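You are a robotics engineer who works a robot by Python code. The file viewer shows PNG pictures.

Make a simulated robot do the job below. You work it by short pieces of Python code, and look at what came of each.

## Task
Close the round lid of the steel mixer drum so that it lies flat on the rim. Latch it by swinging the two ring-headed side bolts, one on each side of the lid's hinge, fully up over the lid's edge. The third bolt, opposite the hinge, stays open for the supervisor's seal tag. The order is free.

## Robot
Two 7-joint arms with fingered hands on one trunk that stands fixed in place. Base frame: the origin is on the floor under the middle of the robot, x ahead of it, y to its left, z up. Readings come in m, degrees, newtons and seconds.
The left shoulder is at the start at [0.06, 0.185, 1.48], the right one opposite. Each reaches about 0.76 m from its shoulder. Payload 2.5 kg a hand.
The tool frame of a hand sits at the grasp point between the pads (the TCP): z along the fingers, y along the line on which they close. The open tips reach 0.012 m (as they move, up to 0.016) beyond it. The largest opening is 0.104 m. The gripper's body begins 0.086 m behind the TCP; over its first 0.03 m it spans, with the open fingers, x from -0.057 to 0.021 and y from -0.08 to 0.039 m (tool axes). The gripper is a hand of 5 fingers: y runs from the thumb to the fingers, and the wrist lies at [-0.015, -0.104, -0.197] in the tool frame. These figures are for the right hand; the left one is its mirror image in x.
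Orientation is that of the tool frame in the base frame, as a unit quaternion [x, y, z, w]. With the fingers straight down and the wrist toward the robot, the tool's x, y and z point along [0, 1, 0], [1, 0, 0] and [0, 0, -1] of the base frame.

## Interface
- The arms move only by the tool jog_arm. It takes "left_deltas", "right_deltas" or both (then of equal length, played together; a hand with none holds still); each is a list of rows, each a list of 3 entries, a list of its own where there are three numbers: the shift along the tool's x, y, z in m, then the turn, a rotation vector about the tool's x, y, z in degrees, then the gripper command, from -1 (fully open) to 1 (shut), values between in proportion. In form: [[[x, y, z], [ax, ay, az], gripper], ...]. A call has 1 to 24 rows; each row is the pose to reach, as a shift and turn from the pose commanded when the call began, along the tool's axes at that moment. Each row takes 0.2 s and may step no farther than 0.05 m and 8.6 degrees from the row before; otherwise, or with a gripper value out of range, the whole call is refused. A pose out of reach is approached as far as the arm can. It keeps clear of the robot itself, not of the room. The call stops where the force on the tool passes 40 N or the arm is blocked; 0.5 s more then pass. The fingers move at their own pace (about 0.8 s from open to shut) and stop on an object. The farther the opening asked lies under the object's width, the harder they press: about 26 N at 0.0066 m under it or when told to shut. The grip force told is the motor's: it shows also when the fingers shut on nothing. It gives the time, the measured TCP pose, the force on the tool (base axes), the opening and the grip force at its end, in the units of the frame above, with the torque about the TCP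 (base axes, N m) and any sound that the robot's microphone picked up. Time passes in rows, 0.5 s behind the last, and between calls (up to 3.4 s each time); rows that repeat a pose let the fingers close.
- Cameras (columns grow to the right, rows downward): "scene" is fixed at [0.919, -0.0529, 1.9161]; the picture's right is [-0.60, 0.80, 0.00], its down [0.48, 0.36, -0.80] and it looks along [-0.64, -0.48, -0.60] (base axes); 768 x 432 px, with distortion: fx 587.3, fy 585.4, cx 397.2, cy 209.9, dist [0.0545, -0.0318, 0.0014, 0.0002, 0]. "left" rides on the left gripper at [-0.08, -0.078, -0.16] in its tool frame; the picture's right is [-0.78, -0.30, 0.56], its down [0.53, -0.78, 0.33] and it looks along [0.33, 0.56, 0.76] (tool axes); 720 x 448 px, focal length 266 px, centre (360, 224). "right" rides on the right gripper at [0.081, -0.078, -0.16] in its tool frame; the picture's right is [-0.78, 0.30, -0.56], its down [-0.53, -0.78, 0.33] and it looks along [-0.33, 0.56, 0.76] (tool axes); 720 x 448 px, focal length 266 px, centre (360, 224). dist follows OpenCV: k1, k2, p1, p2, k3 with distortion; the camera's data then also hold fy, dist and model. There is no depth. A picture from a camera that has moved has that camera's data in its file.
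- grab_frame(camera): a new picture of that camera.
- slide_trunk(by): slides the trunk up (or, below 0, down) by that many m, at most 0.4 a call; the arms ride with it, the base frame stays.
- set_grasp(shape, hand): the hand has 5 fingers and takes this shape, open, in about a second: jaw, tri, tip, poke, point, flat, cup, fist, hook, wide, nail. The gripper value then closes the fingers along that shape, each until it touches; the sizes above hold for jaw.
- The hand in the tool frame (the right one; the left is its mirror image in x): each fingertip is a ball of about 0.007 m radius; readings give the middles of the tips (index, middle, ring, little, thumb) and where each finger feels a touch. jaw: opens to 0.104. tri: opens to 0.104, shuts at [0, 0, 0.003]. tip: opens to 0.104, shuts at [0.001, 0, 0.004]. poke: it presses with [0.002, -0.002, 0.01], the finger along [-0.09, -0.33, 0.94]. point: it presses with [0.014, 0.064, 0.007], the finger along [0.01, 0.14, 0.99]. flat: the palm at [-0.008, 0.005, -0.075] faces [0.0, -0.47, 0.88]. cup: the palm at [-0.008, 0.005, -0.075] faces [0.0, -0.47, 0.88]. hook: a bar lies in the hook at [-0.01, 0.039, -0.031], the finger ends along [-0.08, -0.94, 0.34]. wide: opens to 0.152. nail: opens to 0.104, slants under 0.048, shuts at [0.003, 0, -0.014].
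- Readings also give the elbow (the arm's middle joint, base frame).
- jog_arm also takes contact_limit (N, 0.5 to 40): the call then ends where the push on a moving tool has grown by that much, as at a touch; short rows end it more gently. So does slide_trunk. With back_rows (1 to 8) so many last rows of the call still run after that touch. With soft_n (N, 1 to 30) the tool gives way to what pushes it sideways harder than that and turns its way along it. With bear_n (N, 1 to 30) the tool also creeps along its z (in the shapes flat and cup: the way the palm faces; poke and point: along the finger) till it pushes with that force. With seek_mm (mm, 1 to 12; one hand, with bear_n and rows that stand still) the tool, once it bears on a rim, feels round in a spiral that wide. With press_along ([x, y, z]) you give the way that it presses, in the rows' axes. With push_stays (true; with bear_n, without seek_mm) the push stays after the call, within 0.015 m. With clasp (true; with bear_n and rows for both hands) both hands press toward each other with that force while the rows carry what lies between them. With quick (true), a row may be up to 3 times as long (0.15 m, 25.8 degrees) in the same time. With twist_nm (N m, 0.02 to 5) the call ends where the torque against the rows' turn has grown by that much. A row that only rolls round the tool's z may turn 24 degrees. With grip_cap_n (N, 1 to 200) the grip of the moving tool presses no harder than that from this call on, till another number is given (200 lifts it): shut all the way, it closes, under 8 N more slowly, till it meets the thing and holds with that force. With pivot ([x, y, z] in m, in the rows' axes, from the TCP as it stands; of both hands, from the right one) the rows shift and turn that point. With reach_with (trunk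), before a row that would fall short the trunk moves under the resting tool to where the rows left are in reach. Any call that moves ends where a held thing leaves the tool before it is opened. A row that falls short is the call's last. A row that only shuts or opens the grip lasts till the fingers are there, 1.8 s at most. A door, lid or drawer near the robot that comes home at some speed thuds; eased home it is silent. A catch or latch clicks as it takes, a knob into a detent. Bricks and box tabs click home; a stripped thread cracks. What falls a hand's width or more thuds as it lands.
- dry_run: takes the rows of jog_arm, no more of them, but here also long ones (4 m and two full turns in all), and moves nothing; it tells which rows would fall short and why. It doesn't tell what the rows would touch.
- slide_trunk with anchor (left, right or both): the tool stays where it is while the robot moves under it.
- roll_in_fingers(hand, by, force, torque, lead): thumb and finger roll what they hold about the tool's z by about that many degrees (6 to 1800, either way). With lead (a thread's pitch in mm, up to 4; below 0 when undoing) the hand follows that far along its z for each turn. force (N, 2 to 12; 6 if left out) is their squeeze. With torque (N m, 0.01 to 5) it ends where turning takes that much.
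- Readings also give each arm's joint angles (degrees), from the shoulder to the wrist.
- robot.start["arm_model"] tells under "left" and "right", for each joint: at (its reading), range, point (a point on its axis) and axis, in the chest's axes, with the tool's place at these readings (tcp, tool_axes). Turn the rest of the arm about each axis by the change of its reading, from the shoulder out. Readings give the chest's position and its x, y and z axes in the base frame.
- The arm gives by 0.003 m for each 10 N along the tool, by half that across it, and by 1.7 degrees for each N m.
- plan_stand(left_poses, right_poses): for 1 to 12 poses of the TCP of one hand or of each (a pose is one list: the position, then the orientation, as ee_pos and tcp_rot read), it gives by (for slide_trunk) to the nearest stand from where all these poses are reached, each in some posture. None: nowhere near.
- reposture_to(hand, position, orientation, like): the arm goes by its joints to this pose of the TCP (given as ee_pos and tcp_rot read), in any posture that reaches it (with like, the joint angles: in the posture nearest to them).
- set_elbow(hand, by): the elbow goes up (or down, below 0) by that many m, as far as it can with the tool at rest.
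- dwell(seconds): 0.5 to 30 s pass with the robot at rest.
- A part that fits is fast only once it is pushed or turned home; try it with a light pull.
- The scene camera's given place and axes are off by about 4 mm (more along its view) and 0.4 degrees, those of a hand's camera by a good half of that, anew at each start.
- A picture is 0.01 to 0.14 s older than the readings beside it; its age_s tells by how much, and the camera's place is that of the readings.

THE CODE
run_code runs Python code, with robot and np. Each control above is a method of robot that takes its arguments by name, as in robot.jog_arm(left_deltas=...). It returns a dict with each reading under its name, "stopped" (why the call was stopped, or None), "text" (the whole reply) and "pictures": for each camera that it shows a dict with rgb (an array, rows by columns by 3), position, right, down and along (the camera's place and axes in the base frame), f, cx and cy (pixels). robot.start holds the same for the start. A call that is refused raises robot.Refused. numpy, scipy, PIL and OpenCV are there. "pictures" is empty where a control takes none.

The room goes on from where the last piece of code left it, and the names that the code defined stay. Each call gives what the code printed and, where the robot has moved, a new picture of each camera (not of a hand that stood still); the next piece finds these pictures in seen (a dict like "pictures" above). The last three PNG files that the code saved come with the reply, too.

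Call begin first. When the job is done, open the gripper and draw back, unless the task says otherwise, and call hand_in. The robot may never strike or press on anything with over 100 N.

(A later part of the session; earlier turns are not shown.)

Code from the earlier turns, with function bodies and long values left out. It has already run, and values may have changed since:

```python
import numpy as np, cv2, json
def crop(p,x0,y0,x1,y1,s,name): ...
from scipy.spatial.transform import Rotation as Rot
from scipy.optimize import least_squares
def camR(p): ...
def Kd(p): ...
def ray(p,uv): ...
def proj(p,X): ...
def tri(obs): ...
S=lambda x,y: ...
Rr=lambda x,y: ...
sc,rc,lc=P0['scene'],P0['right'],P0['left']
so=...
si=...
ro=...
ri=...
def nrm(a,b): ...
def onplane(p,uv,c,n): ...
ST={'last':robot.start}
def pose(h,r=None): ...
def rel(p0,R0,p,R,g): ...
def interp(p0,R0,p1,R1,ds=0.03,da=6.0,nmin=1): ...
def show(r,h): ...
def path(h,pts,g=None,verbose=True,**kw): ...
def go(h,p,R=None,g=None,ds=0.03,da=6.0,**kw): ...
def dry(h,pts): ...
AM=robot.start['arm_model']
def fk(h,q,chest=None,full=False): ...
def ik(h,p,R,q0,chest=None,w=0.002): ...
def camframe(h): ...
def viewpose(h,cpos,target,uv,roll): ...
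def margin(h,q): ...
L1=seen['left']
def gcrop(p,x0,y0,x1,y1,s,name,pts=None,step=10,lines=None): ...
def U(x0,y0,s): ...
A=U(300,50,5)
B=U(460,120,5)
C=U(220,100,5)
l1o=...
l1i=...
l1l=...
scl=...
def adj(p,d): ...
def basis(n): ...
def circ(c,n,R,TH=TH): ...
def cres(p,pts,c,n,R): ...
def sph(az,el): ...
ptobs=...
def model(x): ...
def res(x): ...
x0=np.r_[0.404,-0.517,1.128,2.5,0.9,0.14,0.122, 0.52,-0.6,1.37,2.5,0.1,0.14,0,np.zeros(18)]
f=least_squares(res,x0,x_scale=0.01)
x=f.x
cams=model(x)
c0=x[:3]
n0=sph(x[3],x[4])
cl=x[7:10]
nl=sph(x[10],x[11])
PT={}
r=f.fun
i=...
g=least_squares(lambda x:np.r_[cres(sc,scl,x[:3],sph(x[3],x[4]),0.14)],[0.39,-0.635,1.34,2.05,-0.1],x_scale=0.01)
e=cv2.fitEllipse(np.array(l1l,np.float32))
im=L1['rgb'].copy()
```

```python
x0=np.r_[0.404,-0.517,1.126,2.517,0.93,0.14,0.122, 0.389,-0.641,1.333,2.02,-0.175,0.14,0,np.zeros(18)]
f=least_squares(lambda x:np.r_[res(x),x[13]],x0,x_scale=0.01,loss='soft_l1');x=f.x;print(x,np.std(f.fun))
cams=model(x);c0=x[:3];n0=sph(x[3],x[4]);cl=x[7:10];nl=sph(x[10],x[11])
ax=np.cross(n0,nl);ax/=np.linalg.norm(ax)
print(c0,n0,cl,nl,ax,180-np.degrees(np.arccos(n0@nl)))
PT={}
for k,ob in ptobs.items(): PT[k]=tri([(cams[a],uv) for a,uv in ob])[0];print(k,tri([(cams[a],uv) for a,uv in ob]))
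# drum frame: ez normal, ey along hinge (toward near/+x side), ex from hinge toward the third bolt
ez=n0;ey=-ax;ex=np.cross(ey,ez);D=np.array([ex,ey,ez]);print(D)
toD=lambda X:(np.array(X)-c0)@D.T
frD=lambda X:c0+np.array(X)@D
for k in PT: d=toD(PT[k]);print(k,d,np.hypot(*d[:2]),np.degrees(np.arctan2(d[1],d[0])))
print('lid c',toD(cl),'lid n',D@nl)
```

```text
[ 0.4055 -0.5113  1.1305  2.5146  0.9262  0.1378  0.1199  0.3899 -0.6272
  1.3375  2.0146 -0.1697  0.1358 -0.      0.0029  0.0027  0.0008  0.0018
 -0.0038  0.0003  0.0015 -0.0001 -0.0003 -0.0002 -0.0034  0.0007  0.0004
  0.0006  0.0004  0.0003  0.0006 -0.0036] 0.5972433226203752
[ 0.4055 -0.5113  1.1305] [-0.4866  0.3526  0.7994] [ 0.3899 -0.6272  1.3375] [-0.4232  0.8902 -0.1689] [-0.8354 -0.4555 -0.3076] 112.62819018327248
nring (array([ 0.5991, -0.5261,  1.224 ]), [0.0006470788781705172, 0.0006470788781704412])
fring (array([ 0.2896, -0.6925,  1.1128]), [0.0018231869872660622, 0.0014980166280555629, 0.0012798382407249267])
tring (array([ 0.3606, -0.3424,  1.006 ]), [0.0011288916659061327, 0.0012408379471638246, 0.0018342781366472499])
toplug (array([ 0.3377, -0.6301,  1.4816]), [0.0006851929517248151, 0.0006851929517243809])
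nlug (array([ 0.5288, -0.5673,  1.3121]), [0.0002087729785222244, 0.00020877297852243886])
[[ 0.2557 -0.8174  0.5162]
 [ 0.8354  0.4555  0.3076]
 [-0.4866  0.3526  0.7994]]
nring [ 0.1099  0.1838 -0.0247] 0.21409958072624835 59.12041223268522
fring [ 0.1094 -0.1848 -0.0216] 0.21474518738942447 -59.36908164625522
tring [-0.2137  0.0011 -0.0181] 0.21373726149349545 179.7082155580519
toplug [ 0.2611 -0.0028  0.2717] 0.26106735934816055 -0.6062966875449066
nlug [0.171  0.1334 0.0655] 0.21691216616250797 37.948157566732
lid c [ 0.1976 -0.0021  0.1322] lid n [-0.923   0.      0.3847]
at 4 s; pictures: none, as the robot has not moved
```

```python
TH0=np.radians(112.6);H=np.array([0.143,0,0.0])
def lidpt(X,th):  # closed-lid D coords -> base at opening th
    return frD(Rot.from_rotvec([0,th,0]).apply(np.array(X)-H)+H)
def tolid(P,th): return Rot.from_rotvec([0,-th,0]).apply(toD(P)-H)+H
for k in ['toplug','nlug']: print(k,tolid(PT[k],TH0))
g=least_squares(lambda v:np.r_[proj(cams['s'],lidpt([v[0],v[1],v[2]],TH0))[0]-C(232,620),proj(cams['s'],lidpt([v[0],-v[1],v[2]],TH0))[0]-C(350,388)],[-0.05,0.05,0.05]);print('parallel',g.x,g.fun)
g=least_squares(lambda v:np.r_[proj(cams['s'],lidpt([v[0],0,v[2]],TH0))[0]-C(232,620),proj(cams['s'],lidpt([v[1],0,v[2]],TH0))[0]-C(350,388)],[0.05,-0.05,0.05]);print('radial',g.x,g.fun)
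print(tri([(cams['s'],(515,177)),(cams['l'],(352,387))]))
print(tri([(cams['s'],(0,218)),(cams['l'],(585,141))]))
print('yoke pivot',tri([(cams['s'],(452,290)),(cams['r'],(243,447))]))
qR=np.array(ST['last']['right_joint angles'])
for cp in [(0.22,-0.70,1.60)]:
  for roll in range(0,360,20):
    p,R=viewpose('right',np.array(cp),cl,(250,170),roll)
    q,e,a=ik('right',p,R,qR)
    print(roll,p,np.degrees((R*pose('right')[1].inv()).magnitude()).round(),q.round(),round(e,3),round(a,1),margin('right',q).round())
```

```text
toplug [-0.1532 -0.0028  0.0046]
nlug [0.0718 0.1334 0.0007]
parallel [-0.0023  0.0888  0.0487] [-5.5772 -6.023   6.6506  7.1675]
radial [ 0.0446 -0.0429  0.0517] [ 7.8051  1.3176 -7.5688 -1.2645]
(array([-0.1988, -0.5328,  1.1233]), [0.0006126452088354436, 0.0006126452088352257])
(array([ 0.6141, -1.3627,  1.1132]), [0.001347059616452293, 0.001347059616452431])
yoke pivot (array([ 0.0781, -0.5241,  0.9647]), [0.0004479042363898425, 0.00044790423638998837])
0 [ 0.3012 -0.566   1.483 ] 171.0 [  49.  108.  -27.   58.  120. -106.  133.] 0.0 0.0 9.0
20 [ 0.3301 -0.5733  1.4997] 169.0 [ -41.   84.   96.   77.   96. -115. -172.] 0.035 14.3 0.0
40 [ 0.3565 -0.5912  1.5118] 149.0 [ -49.   95.  103.   54.   93. -115. -172.] 0.017 6.0 0.0
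60 [ 0.3773 -0.6177  1.5179] 130.0 [ -41.  110.   91.   24.   91. -112. -172.] 0.011 3.3 0.0
80 [ 0.3898 -0.6495  1.5172] 110.0 [ -36.  117.   47.    9.  129. -103. -163.] 0.022 6.8 7.0
100 [ 0.3927 -0.6827  1.5098] 90.0 [ -37.  116.   46.    9.  130.  -96. -145.] 0.034 10.8 7.0
120 [ 0.3855 -0.7134  1.4967] 70.0 [ 128.   65.  -34.    9.   43.  -96. -129.] 0.044 14.1 7.0
140 [ 0.3691 -0.7379  1.4793] 50.0 [ 127.   68.  -34.    9.   42.  -91. -112.] 0.051 16.3 7.0
160 [ 0.3456 -0.7531  1.4598] 30.0 [126.  70. -34.   9.  40. -89. -95.] 0.054 17.4 7.0
180 [ 0.3177 -0.7574  1.4406] 12.0 [-32. 107.  35.   9. 128. -82. -78.] 0.054 17.2 7.0
200 [ 0.2888 -0.7501  1.4239] 13.0 [-27. 105.  32.   9. 124. -83. -60.] 0.049 15.7 7.0
220 [ 0.2624 -0.7321  1.4118] 32.0 [-20. 103.  28.   9. 119. -86. -42.] 0.041 13.0 7.0
240 [ 0.2416 -0.7056  1.4057] 51.0 [135.  79. -33.   9.  22. -98. -26.] 0.03 9.4 7.0
260 [ 0.2291 -0.6738  1.4064] 71.0 [ -9. 101.  23.   9. 109. -98.  -4.] 0.017 5.2 7.0
280 [ 0.2262 -0.6406  1.4138] 91.0 [  -7.  101.   23.    9.  106. -105.   16.] 0.003 0.9 7.0
300 [ 0.2334 -0.6099  1.4269] 111.0 [  59.  105.  -39.   41.  109. -105.   53.] 0.0 0.0 10.0
320 [ 0.2497 -0.5855  1.4443] 131.0 [  59.  111.  -45.   54.  119. -102.   81.] 0.0 0.0 13.0
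340 [ 0.2733 -0.5702  1.4638] 151.0 [  55.  112.  -41.   59.  123. -102.  107.] 0.0 0.0 13.0
at 4 s; pictures: none, as the robot has not moved
```

```python
def handpts(h):
    P=np.array([[x,y,z] for x in (-0.058,-0.017,0.024) for y in (-0.068,0,0.074) for z in (-0.129,-0.06,0.011)]+[[0.081,-0.078,-0.16],[-0.015,-0.104,-0.197]])
    if h=='left': P=P*[-1,1,1]
    return P
def liddist(P,th):
    Q=tolid(P,th);rr=np.maximum(np.hypot(Q[:,0],Q[:,1])-0.16,0);zz=np.maximum(np.maximum(Q[:,2]-0.06,-Q[:,2]),0);return np.hypot(rr,zz)
out=[]
for cp in [(0.22,-0.70,1.60),(0.15,-0.74,1.55),(0.18,-0.72,1.62),(0.12,-0.76,1.5),(0.28,-0.68,1.68)]:
 for uv in [(250,170),(170,224),(360,100),(200,330)]:
  for roll in range(0,360,30):
    p,R=viewpose('right',np.array(cp),cl,uv,roll)
    rot=np.degrees((R*pose('right')[1].inv()).magnitude())
    if rot>100: continue
    q,e,a=ik('right',p,R,qR)
    d=liddist(p+R.apply(handpts('right')),TH0).min()
    if e<0.003: print(cp,uv,roll,p,round(rot),q.round(),margin('right',q).round(),round(d,3),round(-(np.array(cp)-cl)@nl,3))
```

```text
(0.22, -0.7, 1.6) (200, 330) 240 [ 0.2553 -0.7252  1.4093] 95 [ 20.  79.  62.  45.  36. -94.  30.] 21.0 0.0 0.037
(0.18, -0.72, 1.62) (200, 330) 240 [ 0.2265 -0.7383  1.4309] 97 [ 63. 100. -26.  28.  86. -80.  29.] 26.0 0.036 0.042
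at 4 s; pictures: none, as the robot has not moved
```

```python
rng=np.random.default_rng(0)
hc=lidpt([0,0,0.05],TH0)
def camuv(h,p,R,X):
    o,M=camframe(h);v=M@(R.inv().apply(X-p)-o);return 360+266*v[0]/max(v[2],1e-3),224+266*v[1]/max(v[2],1e-3),p+R.apply(o)
def cost(q):
    p,R,J=fk('right',q,full=True);u,v,cp=camuv('right',p,R,hc)
    d=liddist(p+R.apply(handpts('right')),TH0).min()
    dv=cp-hc;s=-(dv@nl)/np.linalg.norm(dv)
    return np.r_[(0.6-s)*3,max(0,0.08-d)*100,max(0,u-280)/30,max(0,90-u)/30,max(0,80-v)/30,max(0,v-370)/30,max(0,1.3-p[2])*50,(q-qR)*0.002]
rg=np.array(AM['right']['range'])
for t in range(8):
    q0=np.clip(qR+rng.normal(0,35,7),rg[:,0]+11,rg[:,1]-11)
    s=least_squares(cost,q0,bounds=(rg[:,0]+10,rg[:,1]-10),x_scale=20,max_nfev=80)
    p,R=fk('right',s.x);print(round(s.cost,2),s.x.round(),p,camuv('right',p,R,hc),round(0.6-s.fun[0]/3,2),np.degrees((R*pose('right')[1].inv()).magnitude()).round())
```

```text
1.43 [  37.   96.   29.   39.   40. -102.   77.] [ 0.197  -0.7395  1.4872] (np.float64(239.11734684159498), np.float64(371.1123671036462), array([ 0.1604, -0.7474,  1.6791])) 0.04 140.0
1.57 [  84.   82.   34.   38.   -4. -103.   58.] [ 0.1798 -0.752   1.4484] (np.float64(242.78641471502652), np.float64(371.5584163262064), array([ 0.1111, -0.769 ,  1.6308])) 0.02 142.0
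36.13 [-16.  43.  -9.  84. 127. -81.  26.] [ 0.2554 -0.1491  1.1582] (np.float64(280.5056483234049), np.float64(80.08596736797594), array([ 0.3299, -0.3218,  1.2117])) -0.96 111.0
1.53 [  83.   86.   21.   34.    7. -101.   52.] [ 0.172  -0.7497  1.44  ] (np.float64(192.1154288653779), np.float64(371.63442411538085), array([ 0.1288, -0.7633,  1.6302])) 0.02 133.0
1.35 [ 33. 107.  -2.  32.  76. -89.  76.] [ 0.2011 -0.7466  1.4887] (np.float64(234.92716513247063), np.float64(371.2308751529588), array([ 0.1681, -0.7512,  1.6814])) 0.06 136.0
1.37 [ 38.  98.  23.  29.  50. -95.  71.] [ 0.1898 -0.7516  1.4676] (np.float64(236.40348942180486), np.float64(371.1733489968812), array([ 0.1408, -0.7669,  1.6563])) 0.05 139.0
7.99 [ 20.  55. -25.  74. 153. -53.  62.] [ 0.5245 -0.2446  1.3188] (np.float64(280.040379487662), np.float64(79.91048731950085), array([ 0.4892, -0.437 ,  1.3173])) -0.73 141.0
1.46 [ 72.  97.  -8.  34.  50. -96.  73.] [ 0.1839 -0.7509  1.4573] (np.float64(239.89919697383976), np.float64(371.1372775597491), array([ 0.1248, -0.7688,  1.6428])) 0.04 141.0
at 4 s; pictures: none, as the robot has not moved
```

```python
RD=Rot.from_matrix(D.T)
def edgepose(th,phi,yaw,tilt,rad=0.112,zoff=0.004):
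    # phi: angle round the lid edge from the free point (deg, + toward +y); yaw about lid normal; tilt: hand lags the lid's closing by this angle
    ph=np.radians(phi);X=np.array([-rad*np.cos(ph),rad*np.sin(ph),zoff])
    Rl=Rot.from_matrix(np.array([[0,1,0],[0,0,1],[1,0,0.]]).T)
    R=RD*Rot.from_rotvec([0,np.radians(th+tilt),0])*Rot.from_euler('z',yaw,degrees=True)*Rl
    return lidpt(X,np.radians(th)),R
for dz in [0,-0.15]:
  ch=np.array(ST['last']['chest position'])+[0,0,dz]
  for phi,yaw in [(-20,0),(-20,20),(-30,40),(25,-25)]:
    q=qR.copy();print('dz',dz,'phi',phi,'yaw',yaw)
    for th,tilt in [(112.6,-10),(90,0),(70,10),(50,20),(30,25)]:
        p,R=edgepose(th,phi,yaw,tilt);q,e,a=ik('right',p,R,q,ch)
        print('  ',th,p,q.round(),round(e,3),round(a,1),margin('right',q).round(),fk('right',q,ch,True)[2][3])
```

```text
dz 0 phi -20 yaw 0
   112.6 [ 0.3246 -0.6464  1.4256] [ 63. 121. -61.  98.  65. -45.  68.] 0.0 0.0 26.0 [-0.0467 -0.4263  1.546 ]
   90 [ 0.2903 -0.5614  1.393 ] [ 81. 132. -83. 133.  25. -57. 101.] 0.0 0.0 11.0 [-0.1049 -0.3992  1.5076]
   70 [ 0.2752 -0.4966  1.3382] [  99.  132. -122.  144.  -19.  -72.  116.] 0.019 1.6 0.0 [-0.104  -0.3987  1.4445]
   50 [ 0.2763 -0.4497  1.2658] [  85.   96. -147.  141.  -34. -115.  148.] 0.006 2.5 0.0 [ 0.0397 -0.4559  1.4653]
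   30 [ 0.2935 -0.4265  1.1846] [ -17.   50.  -40.  107.  -68. -115.  134.] 0.0 0.0 0.0 [ 0.0198 -0.3842  1.2998]
dz 0 phi -20 yaw 20
   112.6 [ 0.3246 -0.6464  1.4256] [ 72. 126. -75.  95.  88. -22.  54.] 0.0 0.0 21.0 [-0.0726 -0.417   1.53  ]
   90 [ 0.2903 -0.5614  1.393 ] [ 114.  144. -100.  128.   35.  -36.   76.] 0.0 0.0 3.0 [-0.1282 -0.36    1.3926]
   70 [ 0.2752 -0.4966  1.3382] [  97.  147. -124.  141.  -39.  -44.  139.] 0.0 0.0 0.0 [-0.1545 -0.3473  1.4436]
   50 [ 0.2763 -0.4497  1.2658] [  71.   96. -147.  132.  -54. -111.  169.] 0.0 0.0 0.0 [ 0.0368 -0.4559  1.4706]
   30 [ 0.2935 -0.4265  1.1846] [ -15.   60.  -54.  101.  -71. -115.  158.] 0.0 0.0 0.0 [ 0.0317 -0.411   1.3318]
dz 0 phi -30 yaw 40
   112.6 [ 0.3128 -0.6545  1.4125] [ 12.  45.  82.  85.  58. -80.  10.] 0.0 0.0 35.0 [ 0.0982 -0.392   1.3082]
   90 [ 0.2795 -0.5723  1.381 ] [ 10.  20.  91. 113.  63. -78.   2.] 0.0 0.0 31.0 [ 0.1027 -0.2976  1.237 ]
   70 [ 0.2649 -0.5097  1.328 ] [ 13.  -3.  99. 123.  75. -73. -20.] 0.0 0.0 20.0 [ 0.118  -0.193   1.2157]
   50 [ 0.2659 -0.4644  1.2581] [ 19. -17. 108. 114.  92. -75. -54.] 0.0 0.0 6.0 [ 0.1414 -0.1241  1.2295]
   30 [ 0.2826 -0.4419  1.1795] [ 23. -15. 115.  85. 106. -88. -91.] 0.0 0.0 8.0 [ 0.1557 -0.1344  1.2322]
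dz 0 phi 25 yaw -25
   112.6 [ 0.3975 -0.6074  1.4485] [  51.   75.  -14.   89.   22. -100.   46.] 0.0 0.0 15.0 [ 0.1298 -0.446   1.4481]
   90 [ 0.3637 -0.5237  1.4164] [  39.   92.  -28.  121.   27. -109.   84.] 0.0 0.0 6.0 [ 0.0751 -0.4565  1.4898]
   70 [ 0.3487 -0.4598  1.3624] [ -30.  118.   11.  133.   39. -115.  134.] 0.0 0.0 0.0 [ 0.1425 -0.4229  1.583 ]
   50 [ 0.3498 -0.4137  1.2911] [ -62.  146.   16.  125.   59. -115.  172.] 0.004 1.8 0.0 [ 0.2699 -0.3313  1.5714]
   30 [ 0.3668 -0.3908  1.2111] [ -66.  147.   18.  119.   59. -110.  172.] 0.058 19.0 0.0 [ 0.2779 -0.3282  1.5564]
dz -0.15 phi -20 yaw 0
   112.6 [ 0.3246 -0.6464  1.4256] [ 36.  89.  26.  79.  45. -93.  34.] 0.0 0.0 22.0 [ 0.0736 -0.4565  1.3422]
   90 [ 0.2903 -0.5614  1.393 ] [  24.   63.   53.  121.   23. -112.   31.] 0.0 0.0 3.0 [ 0.115  -0.4339  1.2354]
   70 [ 0.2752 -0.4966  1.3382] [  17.   46.   54.  144.   11. -113.   30.] 0.013 3.1 0.0 [ 0.1233 -0.3918  1.1656]
   50 [ 0.2763 -0.4497  1.2658] [ 10. -23.  40. 144. -46. -35.  27.] 0.054 11.8 0.0 [ 0.1207 -0.0927  1.0834]
   30 [ 0.2935 -0.4265  1.1846] [-25. -20.  24. 141. -92. -32.  94.] 0.0 0.0 3.0 [-0.032  -0.1006  1.0904]
dz -0.15 phi -20 yaw 20
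   112.6 [ 0.3246 -0.6464  1.4256] [ 33.  76.  50.  80.  45. -92.  29.] 0.0 0.0 23.0 [ 0.0979 -0.4522  1.2952]
   90 [ 0.2903 -0.5614  1.393 ] [  25.   53.   68.  121.   35. -104.   29.] 0.0 0.0 11.0 [ 0.1285 -0.4141  1.2006]
   70 [ 0.2752 -0.4966  1.3382] [ 18.  31.  76. 144.  35. -98.  22.] 0.007 1.8 0.0 [ 0.1331 -0.342   1.121 ]
   50 [ 0.2763 -0.4497  1.2658] [-39.   4.  61. 144.   9. -19.  59.] 0.031 8.5 0.0 [-0.1024 -0.2244  1.1171]
   30 [ 0.2935 -0.4265  1.1846] [-48.   9.  22. 137. -94. -46. 133.] 0.0 0.0 7.0 [-0.1231 -0.2375  1.1376]
dz -0.15 phi -30 yaw 40
   112.6 [ 0.3128 -0.6545  1.4125] [ 31.  67.  68.  77.  52. -90.  23.] 0.0 0.0 25.0 [ 0.1122 -0.4418  1.257 ]
   90 [ 0.2795 -0.5723  1.381 ] [ 26.  45.  82. 114.  50. -96.  22.] 0.0 0.0 19.0 [ 0.1411 -0.3909  1.1722]
   70 [ 0.2649 -0.5097  1.328 ] [ 25.  22.  92. 135.  57. -93.  10.] 0.0 0.0 9.0 [ 0.1633 -0.3061  1.1103]
   50 [ 0.2659 -0.4644  1.2581] [ 30.  -5. 105. 140.  71. -84. -19.] 0.0 0.0 4.0 [ 0.1896 -0.1811  1.0924]
   30 [ 0.2826 -0.4419  1.1795] [ 38. -19. 117. 123.  93. -84. -62.] 0.0 0.0 4.0 [ 0.2135 -0.1165  1.1182]
dz -0.15 phi 25 yaw -25
   112.6 [ 0.3975 -0.6074  1.4485] [-11. 127.  22.  63.  72. -82.  50.] 0.0 0.0 20.0 [ 0.1103 -0.3965  1.4934]
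   90 [ 0.3637 -0.5237  1.4164] [   7.  121.   14.  105.   56. -100.   79.] 0.0 0.0 15.0 [ 0.0622 -0.416   1.4737]
   70 [ 0.3487 -0.4598  1.3624] [  -1.  122.   15.  128.   52. -114.  106.] 0.0 0.0 1.0 [ 0.0832 -0.4118  1.4784]
   50 [ 0.3498 -0.4137  1.2911] [ -26.  145.   14.  135.   65. -115.  149.] 0.0 0.0 0.0 [ 0.1745 -0.3367  1.5242]
   30 [ 0.3668 -0.3908  1.2111] [ -47.  147.   14.  128.   61. -115.  168.] 0.028 12.9 0.0 [ 0.241  -0.3291  1.4724]
at 4 s; pictures: none, as the robot has not moved
```

```python
for dz in [0,0.06]:
  ch=np.array(ST['last']['chest position'])+[0,0,dz]
  for phi,yaw in [(-20,0),(-20,10),(-20,-10)]:
    q=qR.copy();print('dz',dz,'phi',phi,'yaw',yaw)
    for th,tilt,rad in [(112.6,0,0.21),(112.6,0,0.112),(90,12,0.112),(75,22,0.112),(60,25,0.112)]:
        p,R=edgepose(th,phi,yaw,tilt,rad);q,e,a=ik('right',p,R,q,ch)
        print('  ',th,p,q.round(),round(e,3),round(a,1),margin('right',q).round(),fk('right',q,ch,True)[2][3])
pg,Rg=edgepose(112.6,-20,0,0)
ppre=pg-Rg.apply([0,0,0.10])
p0,R0=pose('right')
pts=interp(p0,R0,np.array([0.28,-0.50,1.55]),Rg)+interp(np.array([0.28,-0.50,1.55]),Rg,ppre+[0,0,0.02],Rg)
print(len(pts),min(liddist(p+R.apply(handpts('right')),TH0).min() for p,R in pts))
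dry('right',pts+[(pg,Rg)])
```

```text
dz 0 phi -20 yaw 0
   112.6 [ 0.2643 -0.6606  1.5016] [  24.   76.   58.   79.   34. -106.   15.] 0.0 0.0 9.0 [ 0.0906 -0.452   1.4376]
   112.6 [ 0.3246 -0.6464  1.4256] [ 20.  62.  53.  87.  30. -98.  20.] 0.0 0.0 17.0 [ 0.1101 -0.4319  1.3777]
   90 [ 0.2903 -0.5614  1.393 ] [   9.   39.   65.  125.   22. -103.   23.] 0.0 0.0 12.0 [ 0.098  -0.3703  1.2851]
   75 [ 0.2775 -0.5114  1.3539] [  1.  22.  65. 142.  16. -96.  23.] 0.0 0.0 2.0 [ 0.0733 -0.3022  1.2358]
   60 [ 0.2736 -0.4705  1.3037] [-17.  -6.  53. 144.   0. -52.  30.] 0.024 2.4 0.0 [-0.0062 -0.1757  1.2179]
dz 0 phi -20 yaw 10
   112.6 [ 0.2643 -0.6606  1.5016] [  24.   73.   64.   78.   37. -105.   15.] 0.0 0.0 10.0 [ 0.0934 -0.4499  1.4277]
   112.6 [ 0.3246 -0.6464  1.4256] [ 21.  58.  60.  86.  33. -97.  19.] 0.0 0.0 18.0 [ 0.1153 -0.4253  1.3655]
   90 [ 0.2903 -0.5614  1.393 ] [  12.   35.   72.  124.   29. -101.   19.] 0.0 0.0 14.0 [ 0.1096 -0.3555  1.2747]
   75 [ 0.2775 -0.5114  1.3539] [  7.  16.  74. 140.  27. -93.  16.] 0.0 0.0 4.0 [ 0.0944 -0.2788  1.228 ]
   60 [ 0.2736 -0.4705  1.3037] [-13. -11.  66. 144.  26. -50.  13.] 0.01 1.8 0.0 [ 0.007  -0.1504  1.2171]
dz 0 phi -20 yaw -10
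   112.6 [ 0.2643 -0.6606  1.5016] [ 61. 115. -36.  80.  77. -76.  36.] 0.0 0.0 32.0 [-0.0242 -0.4352  1.5454]
   112.6 [ 0.3246 -0.6464  1.4256] [ 60. 111. -48.  87.  71. -66.  51.] 0.0 0.0 36.0 [-0.005  -0.4436  1.5339]
   90 [ 0.2903 -0.5614  1.393 ] [ 70. 127. -66. 126.  50. -65.  84.] 0.0 0.0 18.0 [-0.0738 -0.4142  1.5389]
   75 [ 0.2775 -0.5114  1.3539] [ 71. 128. -78. 142.  31. -73. 103.] 0.0 0.0 2.0 [-0.0798 -0.4121  1.5323]
   60 [ 0.2736 -0.4705  1.3037] [  64.  106. -100.  144.   -2. -101.  130.] 0.024 2.3 0.0 [ 0.0097 -0.4516  1.5008]
dz 0.06 phi -20 yaw 0
   112.6 [ 0.2643 -0.6606  1.5016] [ 69. 124. -59.  87.  89. -55.  39.] 0.0 0.0 23.0 [-0.0631 -0.4203  1.5983]
   112.6 [ 0.3246 -0.6464  1.4256] [ 67. 116. -70.  91.  76. -45.  56.] 0.0 0.0 31.0 [-0.0321 -0.4366  1.5869]
   90 [ 0.2903 -0.5614  1.393 ] [ 86. 130. -91. 126.  35. -50.  90.] 0.0 0.0 17.0 [-0.0993 -0.4048  1.5519]
   75 [ 0.2775 -0.5114  1.3539] [  94.  134. -110.  140.    9.  -59.  105.] 0.0 0.0 4.0 [-0.1132 -0.3934  1.5209]
   60 [ 0.2736 -0.4705  1.3037] [ 101.  123. -147.  141.  -31.  -82.  129.] 0.0 0.0 0.0 [-0.0723 -0.4184  1.4965]
dz 0.06 phi -20 yaw 10
   112.6 [ 0.2643 -0.6606  1.5016] [ 76. 125. -65.  85.  98. -50.  34.] 0.0 0.0 22.0 [-0.0743 -0.4174  1.5828]
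   112.6 [ 0.3246 -0.6464  1.4256] [ 74. 119. -77.  90.  86. -36.  49.] 0.0 0.0 28.0 [-0.0469 -0.4324  1.5762]
   90 [ 0.2903 -0.5614  1.393 ] [ 101.  137. -100.  124.   40.  -42.   80.] 0.0 0.0 10.0 [-0.1184 -0.386   1.5009]
   75 [ 0.2775 -0.5114  1.3539] [ 111.  147. -117.  137.   14.  -45.   90.] 0.0 0.0 0.0 [-0.139  -0.3484  1.4543]
   60 [ 0.2736 -0.4705  1.3037] [ 112.  147. -147.  138.  -41.  -53.  123.] 0.001 0.2 0.0 [-0.138  -0.3426  1.4421]
dz 0.06 phi -20 yaw -10
   112.6 [ 0.2643 -0.6606  1.5016] [ 62. 122. -53.  88.  81. -62.  43.] 0.0 0.0 25.0 [-0.0482 -0.4243  1.6104]
   112.6 [ 0.3246 -0.6464  1.4256] [ 60. 113. -61.  92.  68. -54.  59.] 0.0 0.0 34.0 [-0.0128 -0.4414  1.5943]
   90 [ 0.2903 -0.5614  1.393 ] [ 70. 125. -80. 127.  36. -60.  96.] 0.0 0.0 17.0 [-0.0686 -0.4189  1.5915]
   75 [ 0.2775 -0.5114  1.3539] [ 71. 123. -94. 140.  14. -72. 115.] 0.0 0.0 4.0 [-0.0624 -0.4241  1.5821]
   60 [ 0.2736 -0.4705  1.3037] [  60.  101. -112.  142.  -12. -102.  141.] 0.0 0.0 2.0 [ 0.0284 -0.4551  1.5499]
16 0.05312813442368439
every row is in reach
right fingertips at the last pose, as now bent (base frame): [[0.356, -0.695, 1.435], [0.343, -0.704, 1.429], [0.327, -0.712, 1.427], [0.307, -0.716, 1.44], [0.301, -0.594, 1.414]]
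at 4 s; pictures: scene
```

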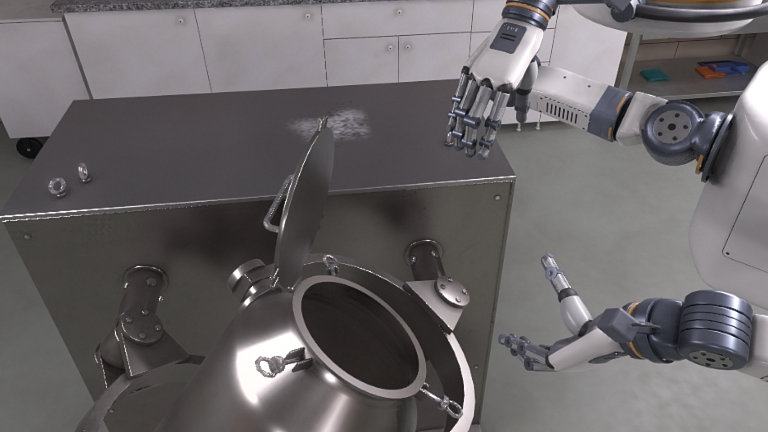

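```python
r=path('right',pts,contact_limit=None) if False else path('right',pts)
L2=robot.grab_frame(camera='left')['pictures']['left']
gcrop(L2,440,100,720,448,3,'a.png')
```

```text
t 7.6 stop None | right [ 0.2911 -0.6448  1.5393] [0.957, 0.231, 0.171, 0.047] F [-0.2, 0.1, -0.2] T [-0.03, 0.02, 0.01] gap 0.1038 gf 0.0
   q [68.2, 103.6, -22.4, 74.5, 69.1, -87.3, 34.5] elbow [0.0171, -0.4505, 1.5152] chest [-0.0001, 0.0002, 1.4792]
at 8 s; pictures: scene, right, a.png
```

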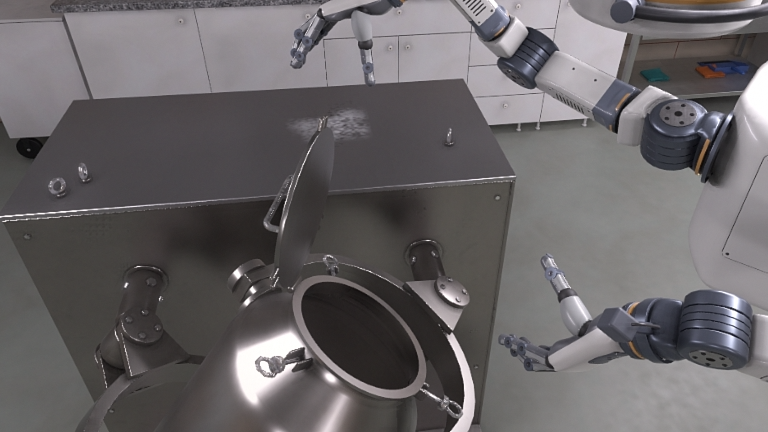

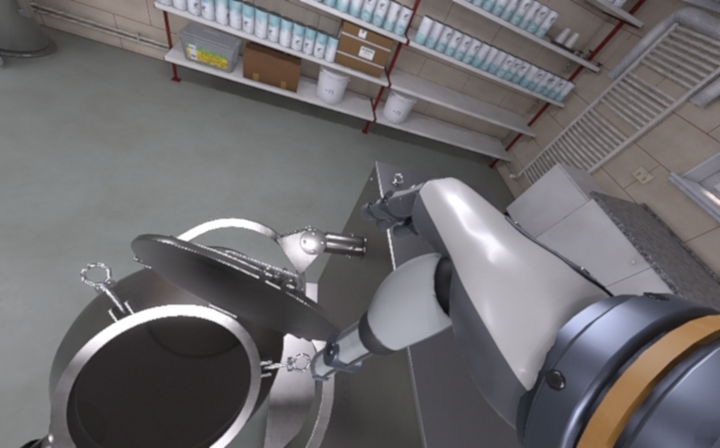

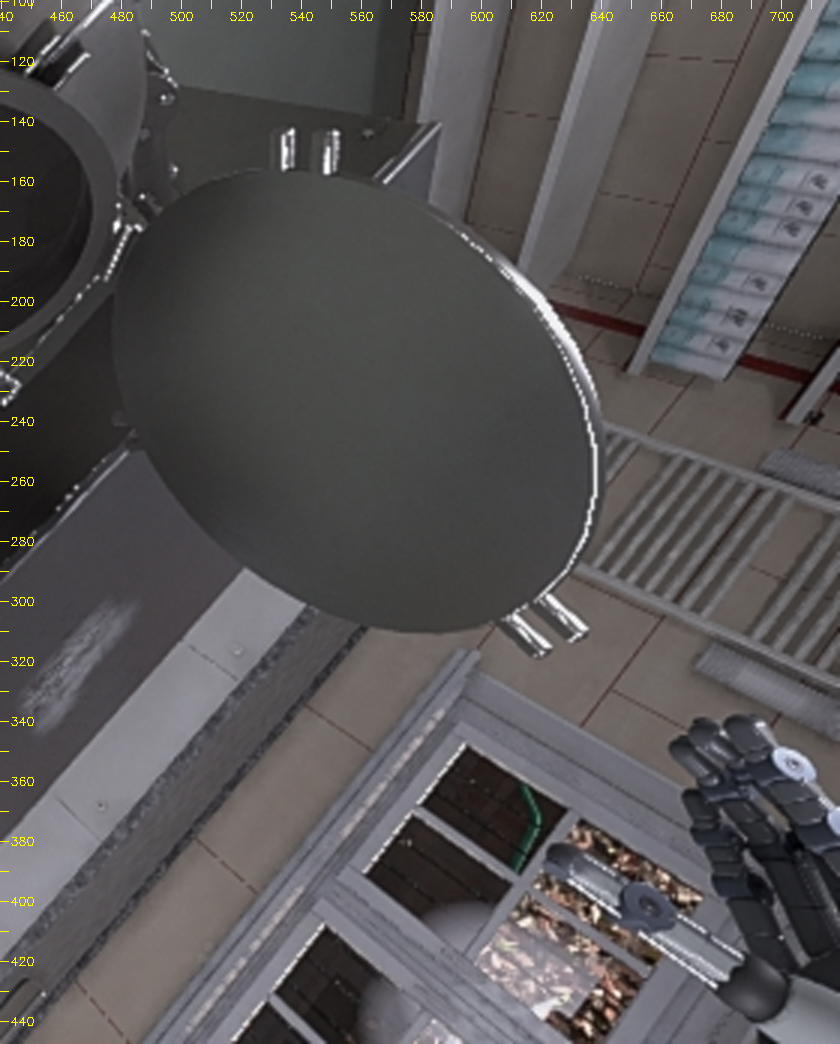

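```python
R2=seen['right'];S2=seen['scene']
T2=np.linspace(0,2*np.pi,48,endpoint=False)
def modelpts(th):
    cc=np.c_[np.cos(T2),np.sin(T2),0*T2]
    return np.vstack([frD(cc*0.1378),lidpt(cc*0.136,np.radians(th)),lidpt(np.array([[-0.153,0,0.004],[0.077,0.133,0.004],[0.077,-0.133,0.004]]),np.radians(th)),[PT['nring'],PT['fring'],PT['tring']]])
gcrop(R2,60,200,360,420,4,'a.png',pts=modelpts(112.6))
gcrop(R2,60,200,360,420,4,'b.png')
```

```text
at 8 s; pictures: a.png, b.png
```

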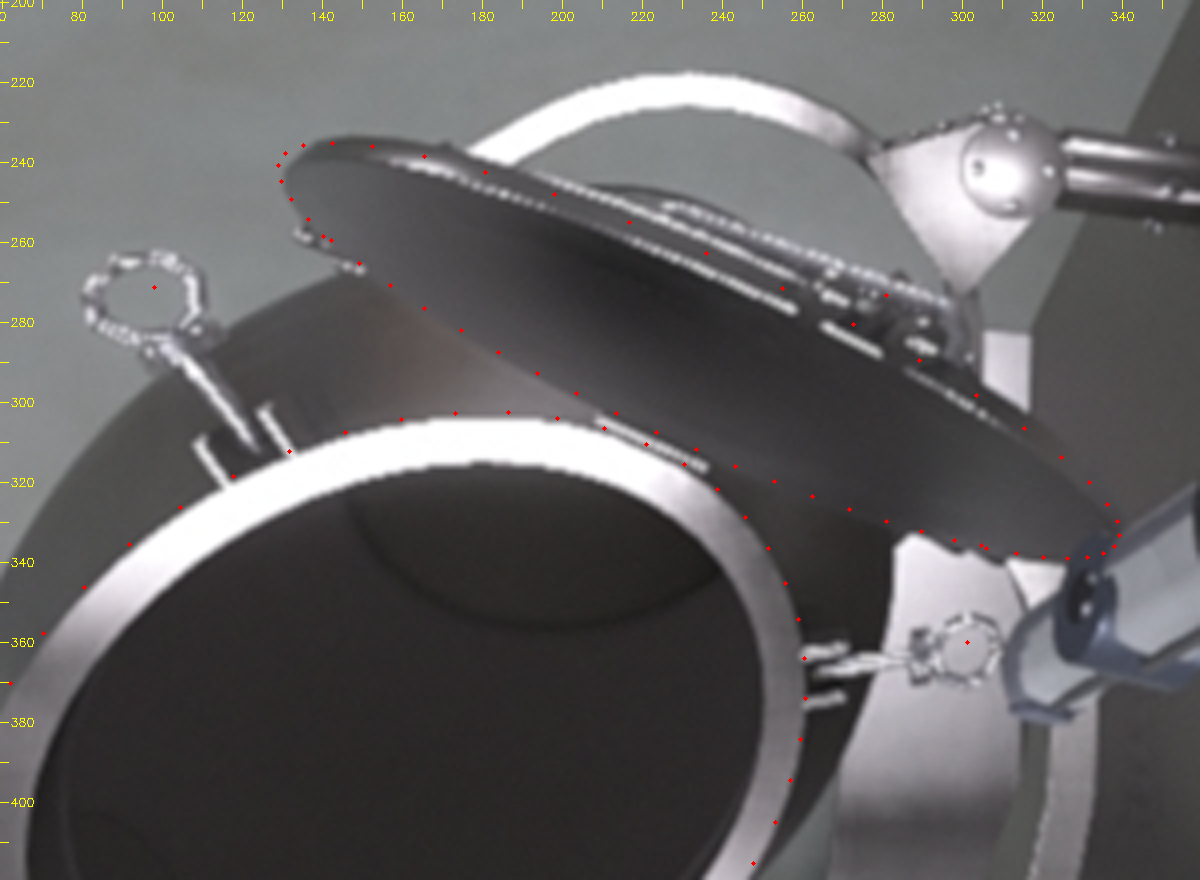

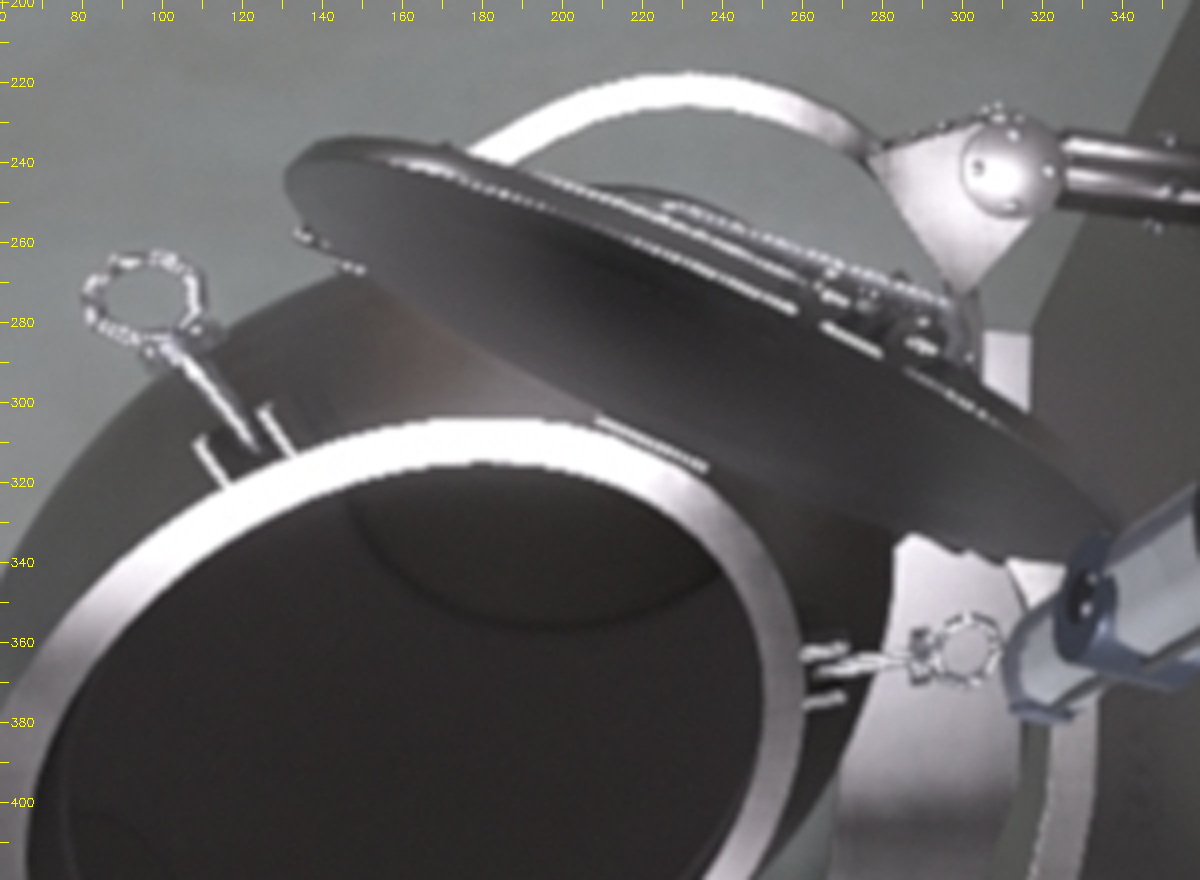

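```python
pg,Rg=edgepose(112.6,-20,0,0,rad=0.110,zoff=0.005)
r=go('right',pg-Rg.apply([0,0,0.06]),Rg)
r=go('right',pg,Rg,ds=0.01,contact_limit=5)
if not r['stopped']:
    r=path('right',[(pg,Rg)]*4,g=0.35)
print(r['text'])
```

```text
t 8.7 stop None | right [ 0.3042 -0.6467  1.4796] [0.957, 0.228, 0.175, 0.047] F [-0.3, 0.0, -0.2] T [-0.01, -0.04, 0.0] gap 0.1038 gf 0.1
   q [76.9, 110.5, -47.8, 83.0, 75.5, -72.6, 42.0] elbow [-0.0144, -0.4404, 1.5082] chest [-0.0003, 0.0003, 1.4792]
t 11.4 stop None | right [ 0.3249 -0.6465  1.4248] [0.957, 0.23, 0.17, 0.049] F [-0.7, -0.1, -0.3] T [-0.01, 0.0, 0.0] gap 0.1038 gf 0.2
   q [76.8, 112.0, -60.7, 87.0, 74.6, -61.2, 48.3] elbow [-0.0189, -0.4412, 1.509] chest [-0.0003, 0.0003, 1.4792]
t 12.7 stop None | right [ 0.3272 -0.6465  1.4236] [0.957, 0.23, 0.17, 0.049] F [0.3, 0.0, 0.1] T [0.01, -0.01, 0.05] gap 0.0376 gf 5.6
   q [76.7, 111.6, -60.6, 86.5, 74.5, -61.1, 48.1] elbow [-0.0187, -0.4425, 1.5058] chest [-0.0002, 0.0003, 1.4792]
time: 12.7
left_ee_pos: [0.4017, -0.2325, 1.3773]
left_tcp_rot: [0.336, 0.668, -0.664, -0.001]
left_wrist_force: [-0.2, -0.5, 0.6]
left_mean force: [-0.07, 0.07, 0.14]
left_wrist_torque: [-0.01, 0.01, 0.03]
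left_finger_gap: 0.1039
left_finger_force: 0.0
left_shape: jaw
left_fingertips: [[-0.0062, 0.058, 0.0033], [0.0108, 0.0589, 0.0037], [0.0282, 0.0607, -0.0009], [0.0434, 0.0568, -0.0187], [0.0, -0.0591, 0.0017]]
left_joint angles: [80.8, 6.2, -75.8, 79.2, -77.4, 55.5, -66.1]
left_elbow: [0.3287, 0.1953, 1.4422]
right_ee_pos: [0.3272, -0.6465, 1.4236]
right_tcp_rot: [0.957, 0.23, 0.17, 0.049]
right_wrist_force: [0.3, 0.0, 0.1]
right_mean force: [-0.05, 0.28, -0.15]
right_wrist_torque: [0.01, -0.01, 0.05]
right_finger_gap: 0.0376
right_finger_force: 5.6
right_shape: jaw
right_fingertips: [[0.0061, 0.0261, 0.0042], [-0.0112, 0.0261, 0.0042], [-0.0263, 0.0261, 0.0006], [-0.0418, 0.0271, -0.0118], [0.0005, -0.0262, 0.003]]
right_joint angles: [76.7, 111.6, -60.6, 86.5, 74.5, -61.1, 48.1]
right_elbow: [-0.0187, -0.4425, 1.5058]
right joints allow a turn about the tool's z of: [70.0, -80.0]
trunk travel left (down, up): [-0.875, 0.065]
chest position: [-0.0002, 0.0003, 1.4792]
chest axes: [[1.0, 0.0, 0.0], [0.0, 1.0, 0.0], [0.0, 0.0, 1.0]]
at 13 s; pictures: scene, right
```

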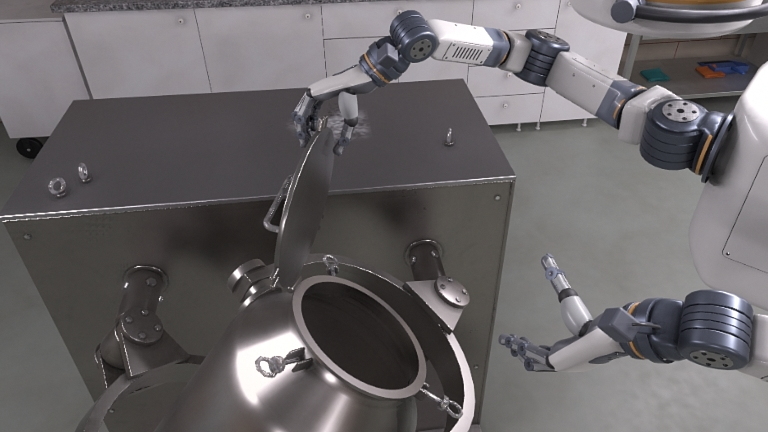

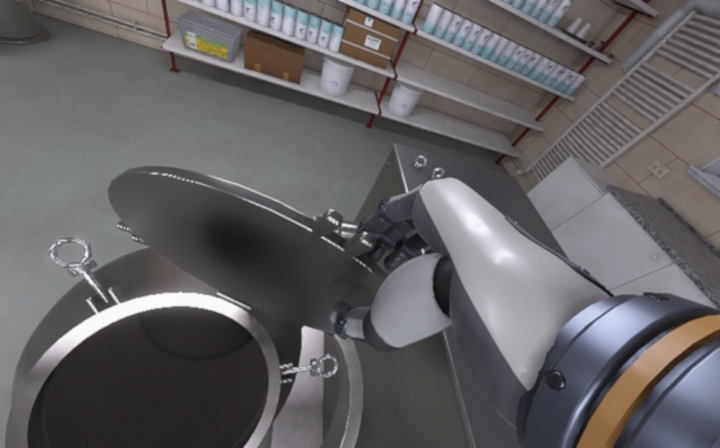

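```python
def tiltf(th): return np.interp(th,[60,75,90,112.6],[25,22,12,0])
def arc(t0,t1,step=2.0):
    n=int(np.ceil(abs(t1-t0)/step))
    return [edgepose(t,-20,0,tiltf(t),rad=0.110,zoff=0.005) for t in np.linspace(t0,t1,n+1)[1:]]
pts=arc(112.6,95)
r=path('right',pts,contact_limit=18)
print(r['text'][r['text'].find('right_ee'):])
```

```text
t 16.2 stop None | right [ 0.2986 -0.5815  1.4032] [0.95, 0.219, 0.191, 0.111] F [-0.1, 0.2, 0.2] T [0.01, 0.0, -0.04] gap 0.0329 gf 0.0
   q [79.9, 127.3, -71.2, 116.7, 59.3, -54.9, 72.9] elbow [-0.084, -0.4114, 1.5109] chest [-0.0002, 0.0003, 1.4792]
right_ee_pos: [0.2986, -0.5815, 1.4032]
right_tcp_rot: [0.95, 0.219, 0.191, 0.111]
right_wrist_force: [-0.1, 0.2, 0.2]
right_wrist_torque: [0.01, 0.0, -0.04]
right_finger_gap: 0.0329
right_finger_force: 0.0
right_shape: jaw
right_fingertips: [[0.0054, 0.0233, 0.0034], [-0.0108, 0.0234, 0.0038], [-0.0273, 0.024, 0.0013], [-0.0418, 0.0271, -0.0118], [0.0005, -0.025, 0.003]]
right_joint angles: [79.9, 127.3, -71.2, 116.7, 59.3, -54.9, 72.9]
right_elbow: [-0.084, -0.4114, 1.5109]
right joints allow a turn about the tool's z of: [80.0, -30.0]
trunk travel left (down, up): [-0.875, 0.065]
chest position: [-0.0002, 0.0003, 1.4792]
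chest axes: [[1.0, 0.0, 0.0], [0.0, 1.0, 0.0], [0.0, 0.0, 1.0]]
at 16 s; pictures: scene, right
```

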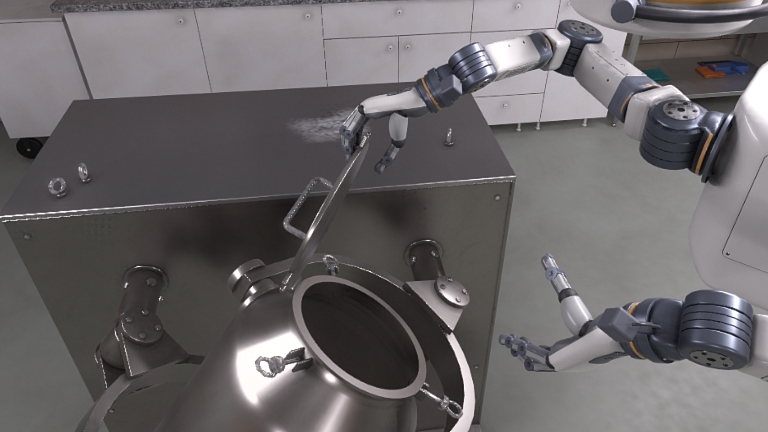

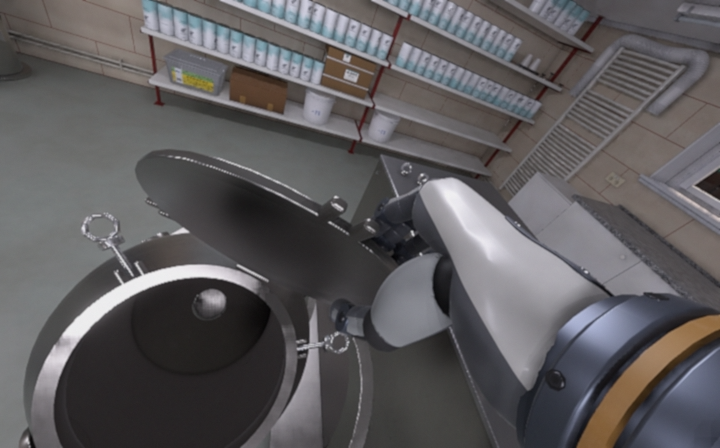

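```python
pts=arc(95,76)
dry('right',pts)
r=path('right',pts,contact_limit=18)
r=robot.dwell(seconds=1.5);ST['last']=r
print(r['text'][r['text'].find('right_ee'):])
```

```text
every row is in reach
right fingertips at the last pose, as now bent (base frame): [[0.294, -0.534, 1.365], [0.28, -0.542, 1.36], [0.266, -0.549, 1.358], [0.248, -0.555, 1.365], [0.274, -0.495, 1.344]]
t 20.1 stop None | right [ 0.2805 -0.5148  1.3558] [0.943, 0.201, 0.201, 0.175] F [-0.3, 2.6, -2.0] T [-0.12, -0.03, -0.03] gap 0.0331 gf 0.0
   q [85.5, 134.1, -88.5, 140.7, 28.5, -61.1, 99.0] elbow [-0.1118, -0.3917, 1.4926] chest [-0.0002, 0.0006, 1.4792]
right_ee_pos: [0.2806, -0.5149, 1.356]
right_tcp_rot: [0.942, 0.201, 0.201, 0.176]
right_wrist_force: [-0.7, 2.6, -3.8]
right_mean force: [-1.06, 2.44, -3.48]
right_wrist_torque: [-0.11, -0.06, -0.02]
right_finger_gap: 0.033
right_finger_force: 0.1
right_shape: jaw
right_fingertips: [[0.0063, 0.024, 0.0047], [-0.0108, 0.0234, 0.0038], [-0.0273, 0.024, 0.0013], [-0.0418, 0.0271, -0.0118], [0.0006, -0.0264, 0.003]]
right_touch: [-, -, -, -, [0.001, -0.0276, -0.0189]]
right_joint angles: [85.5, 134.1, -88.5, 140.6, 28.5, -61.0, 99.0]
right_elbow: [-0.1118, -0.3917, 1.4926]
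trunk travel left (down, up): [-0.875, 0.065]
chest position: [-0.0002, 0.0006, 1.4792]
chest axes: [[1.0, 0.0, 0.0], [0.0, 1.0, -0.0003], [0.0, 0.0003, 1.0]]
at 22 s; pictures: scene, right
```

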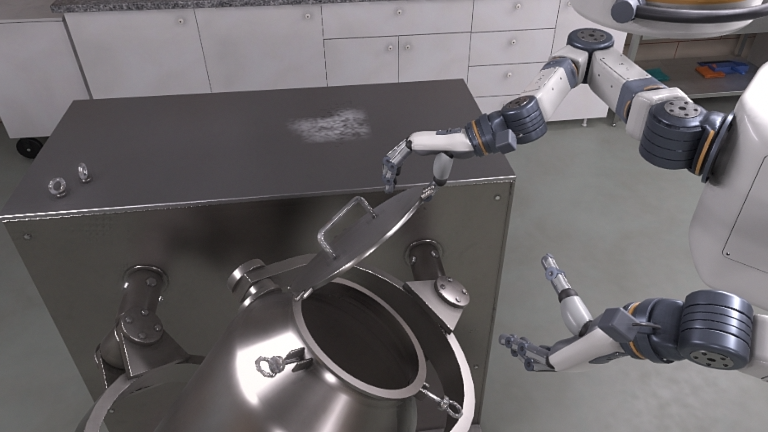

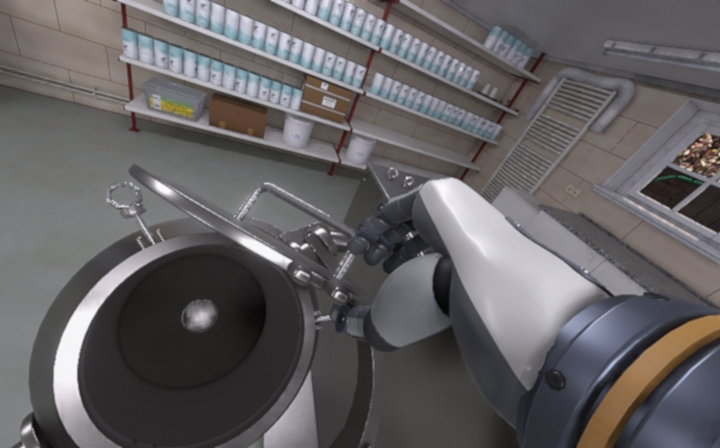

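```python
R3=seen['right'];S3=seen['scene']
gcrop(S3,280,150,460,310,6,'a.png')
gcrop(R3,120,150,400,350,4,'b.png')
L3=robot.grab_frame(camera='left')['pictures']['left']
gcrop(L3,420,120,700,400,4,'c.png')
```

```text
at 22 s; pictures: a.png, b.png, c.png
```

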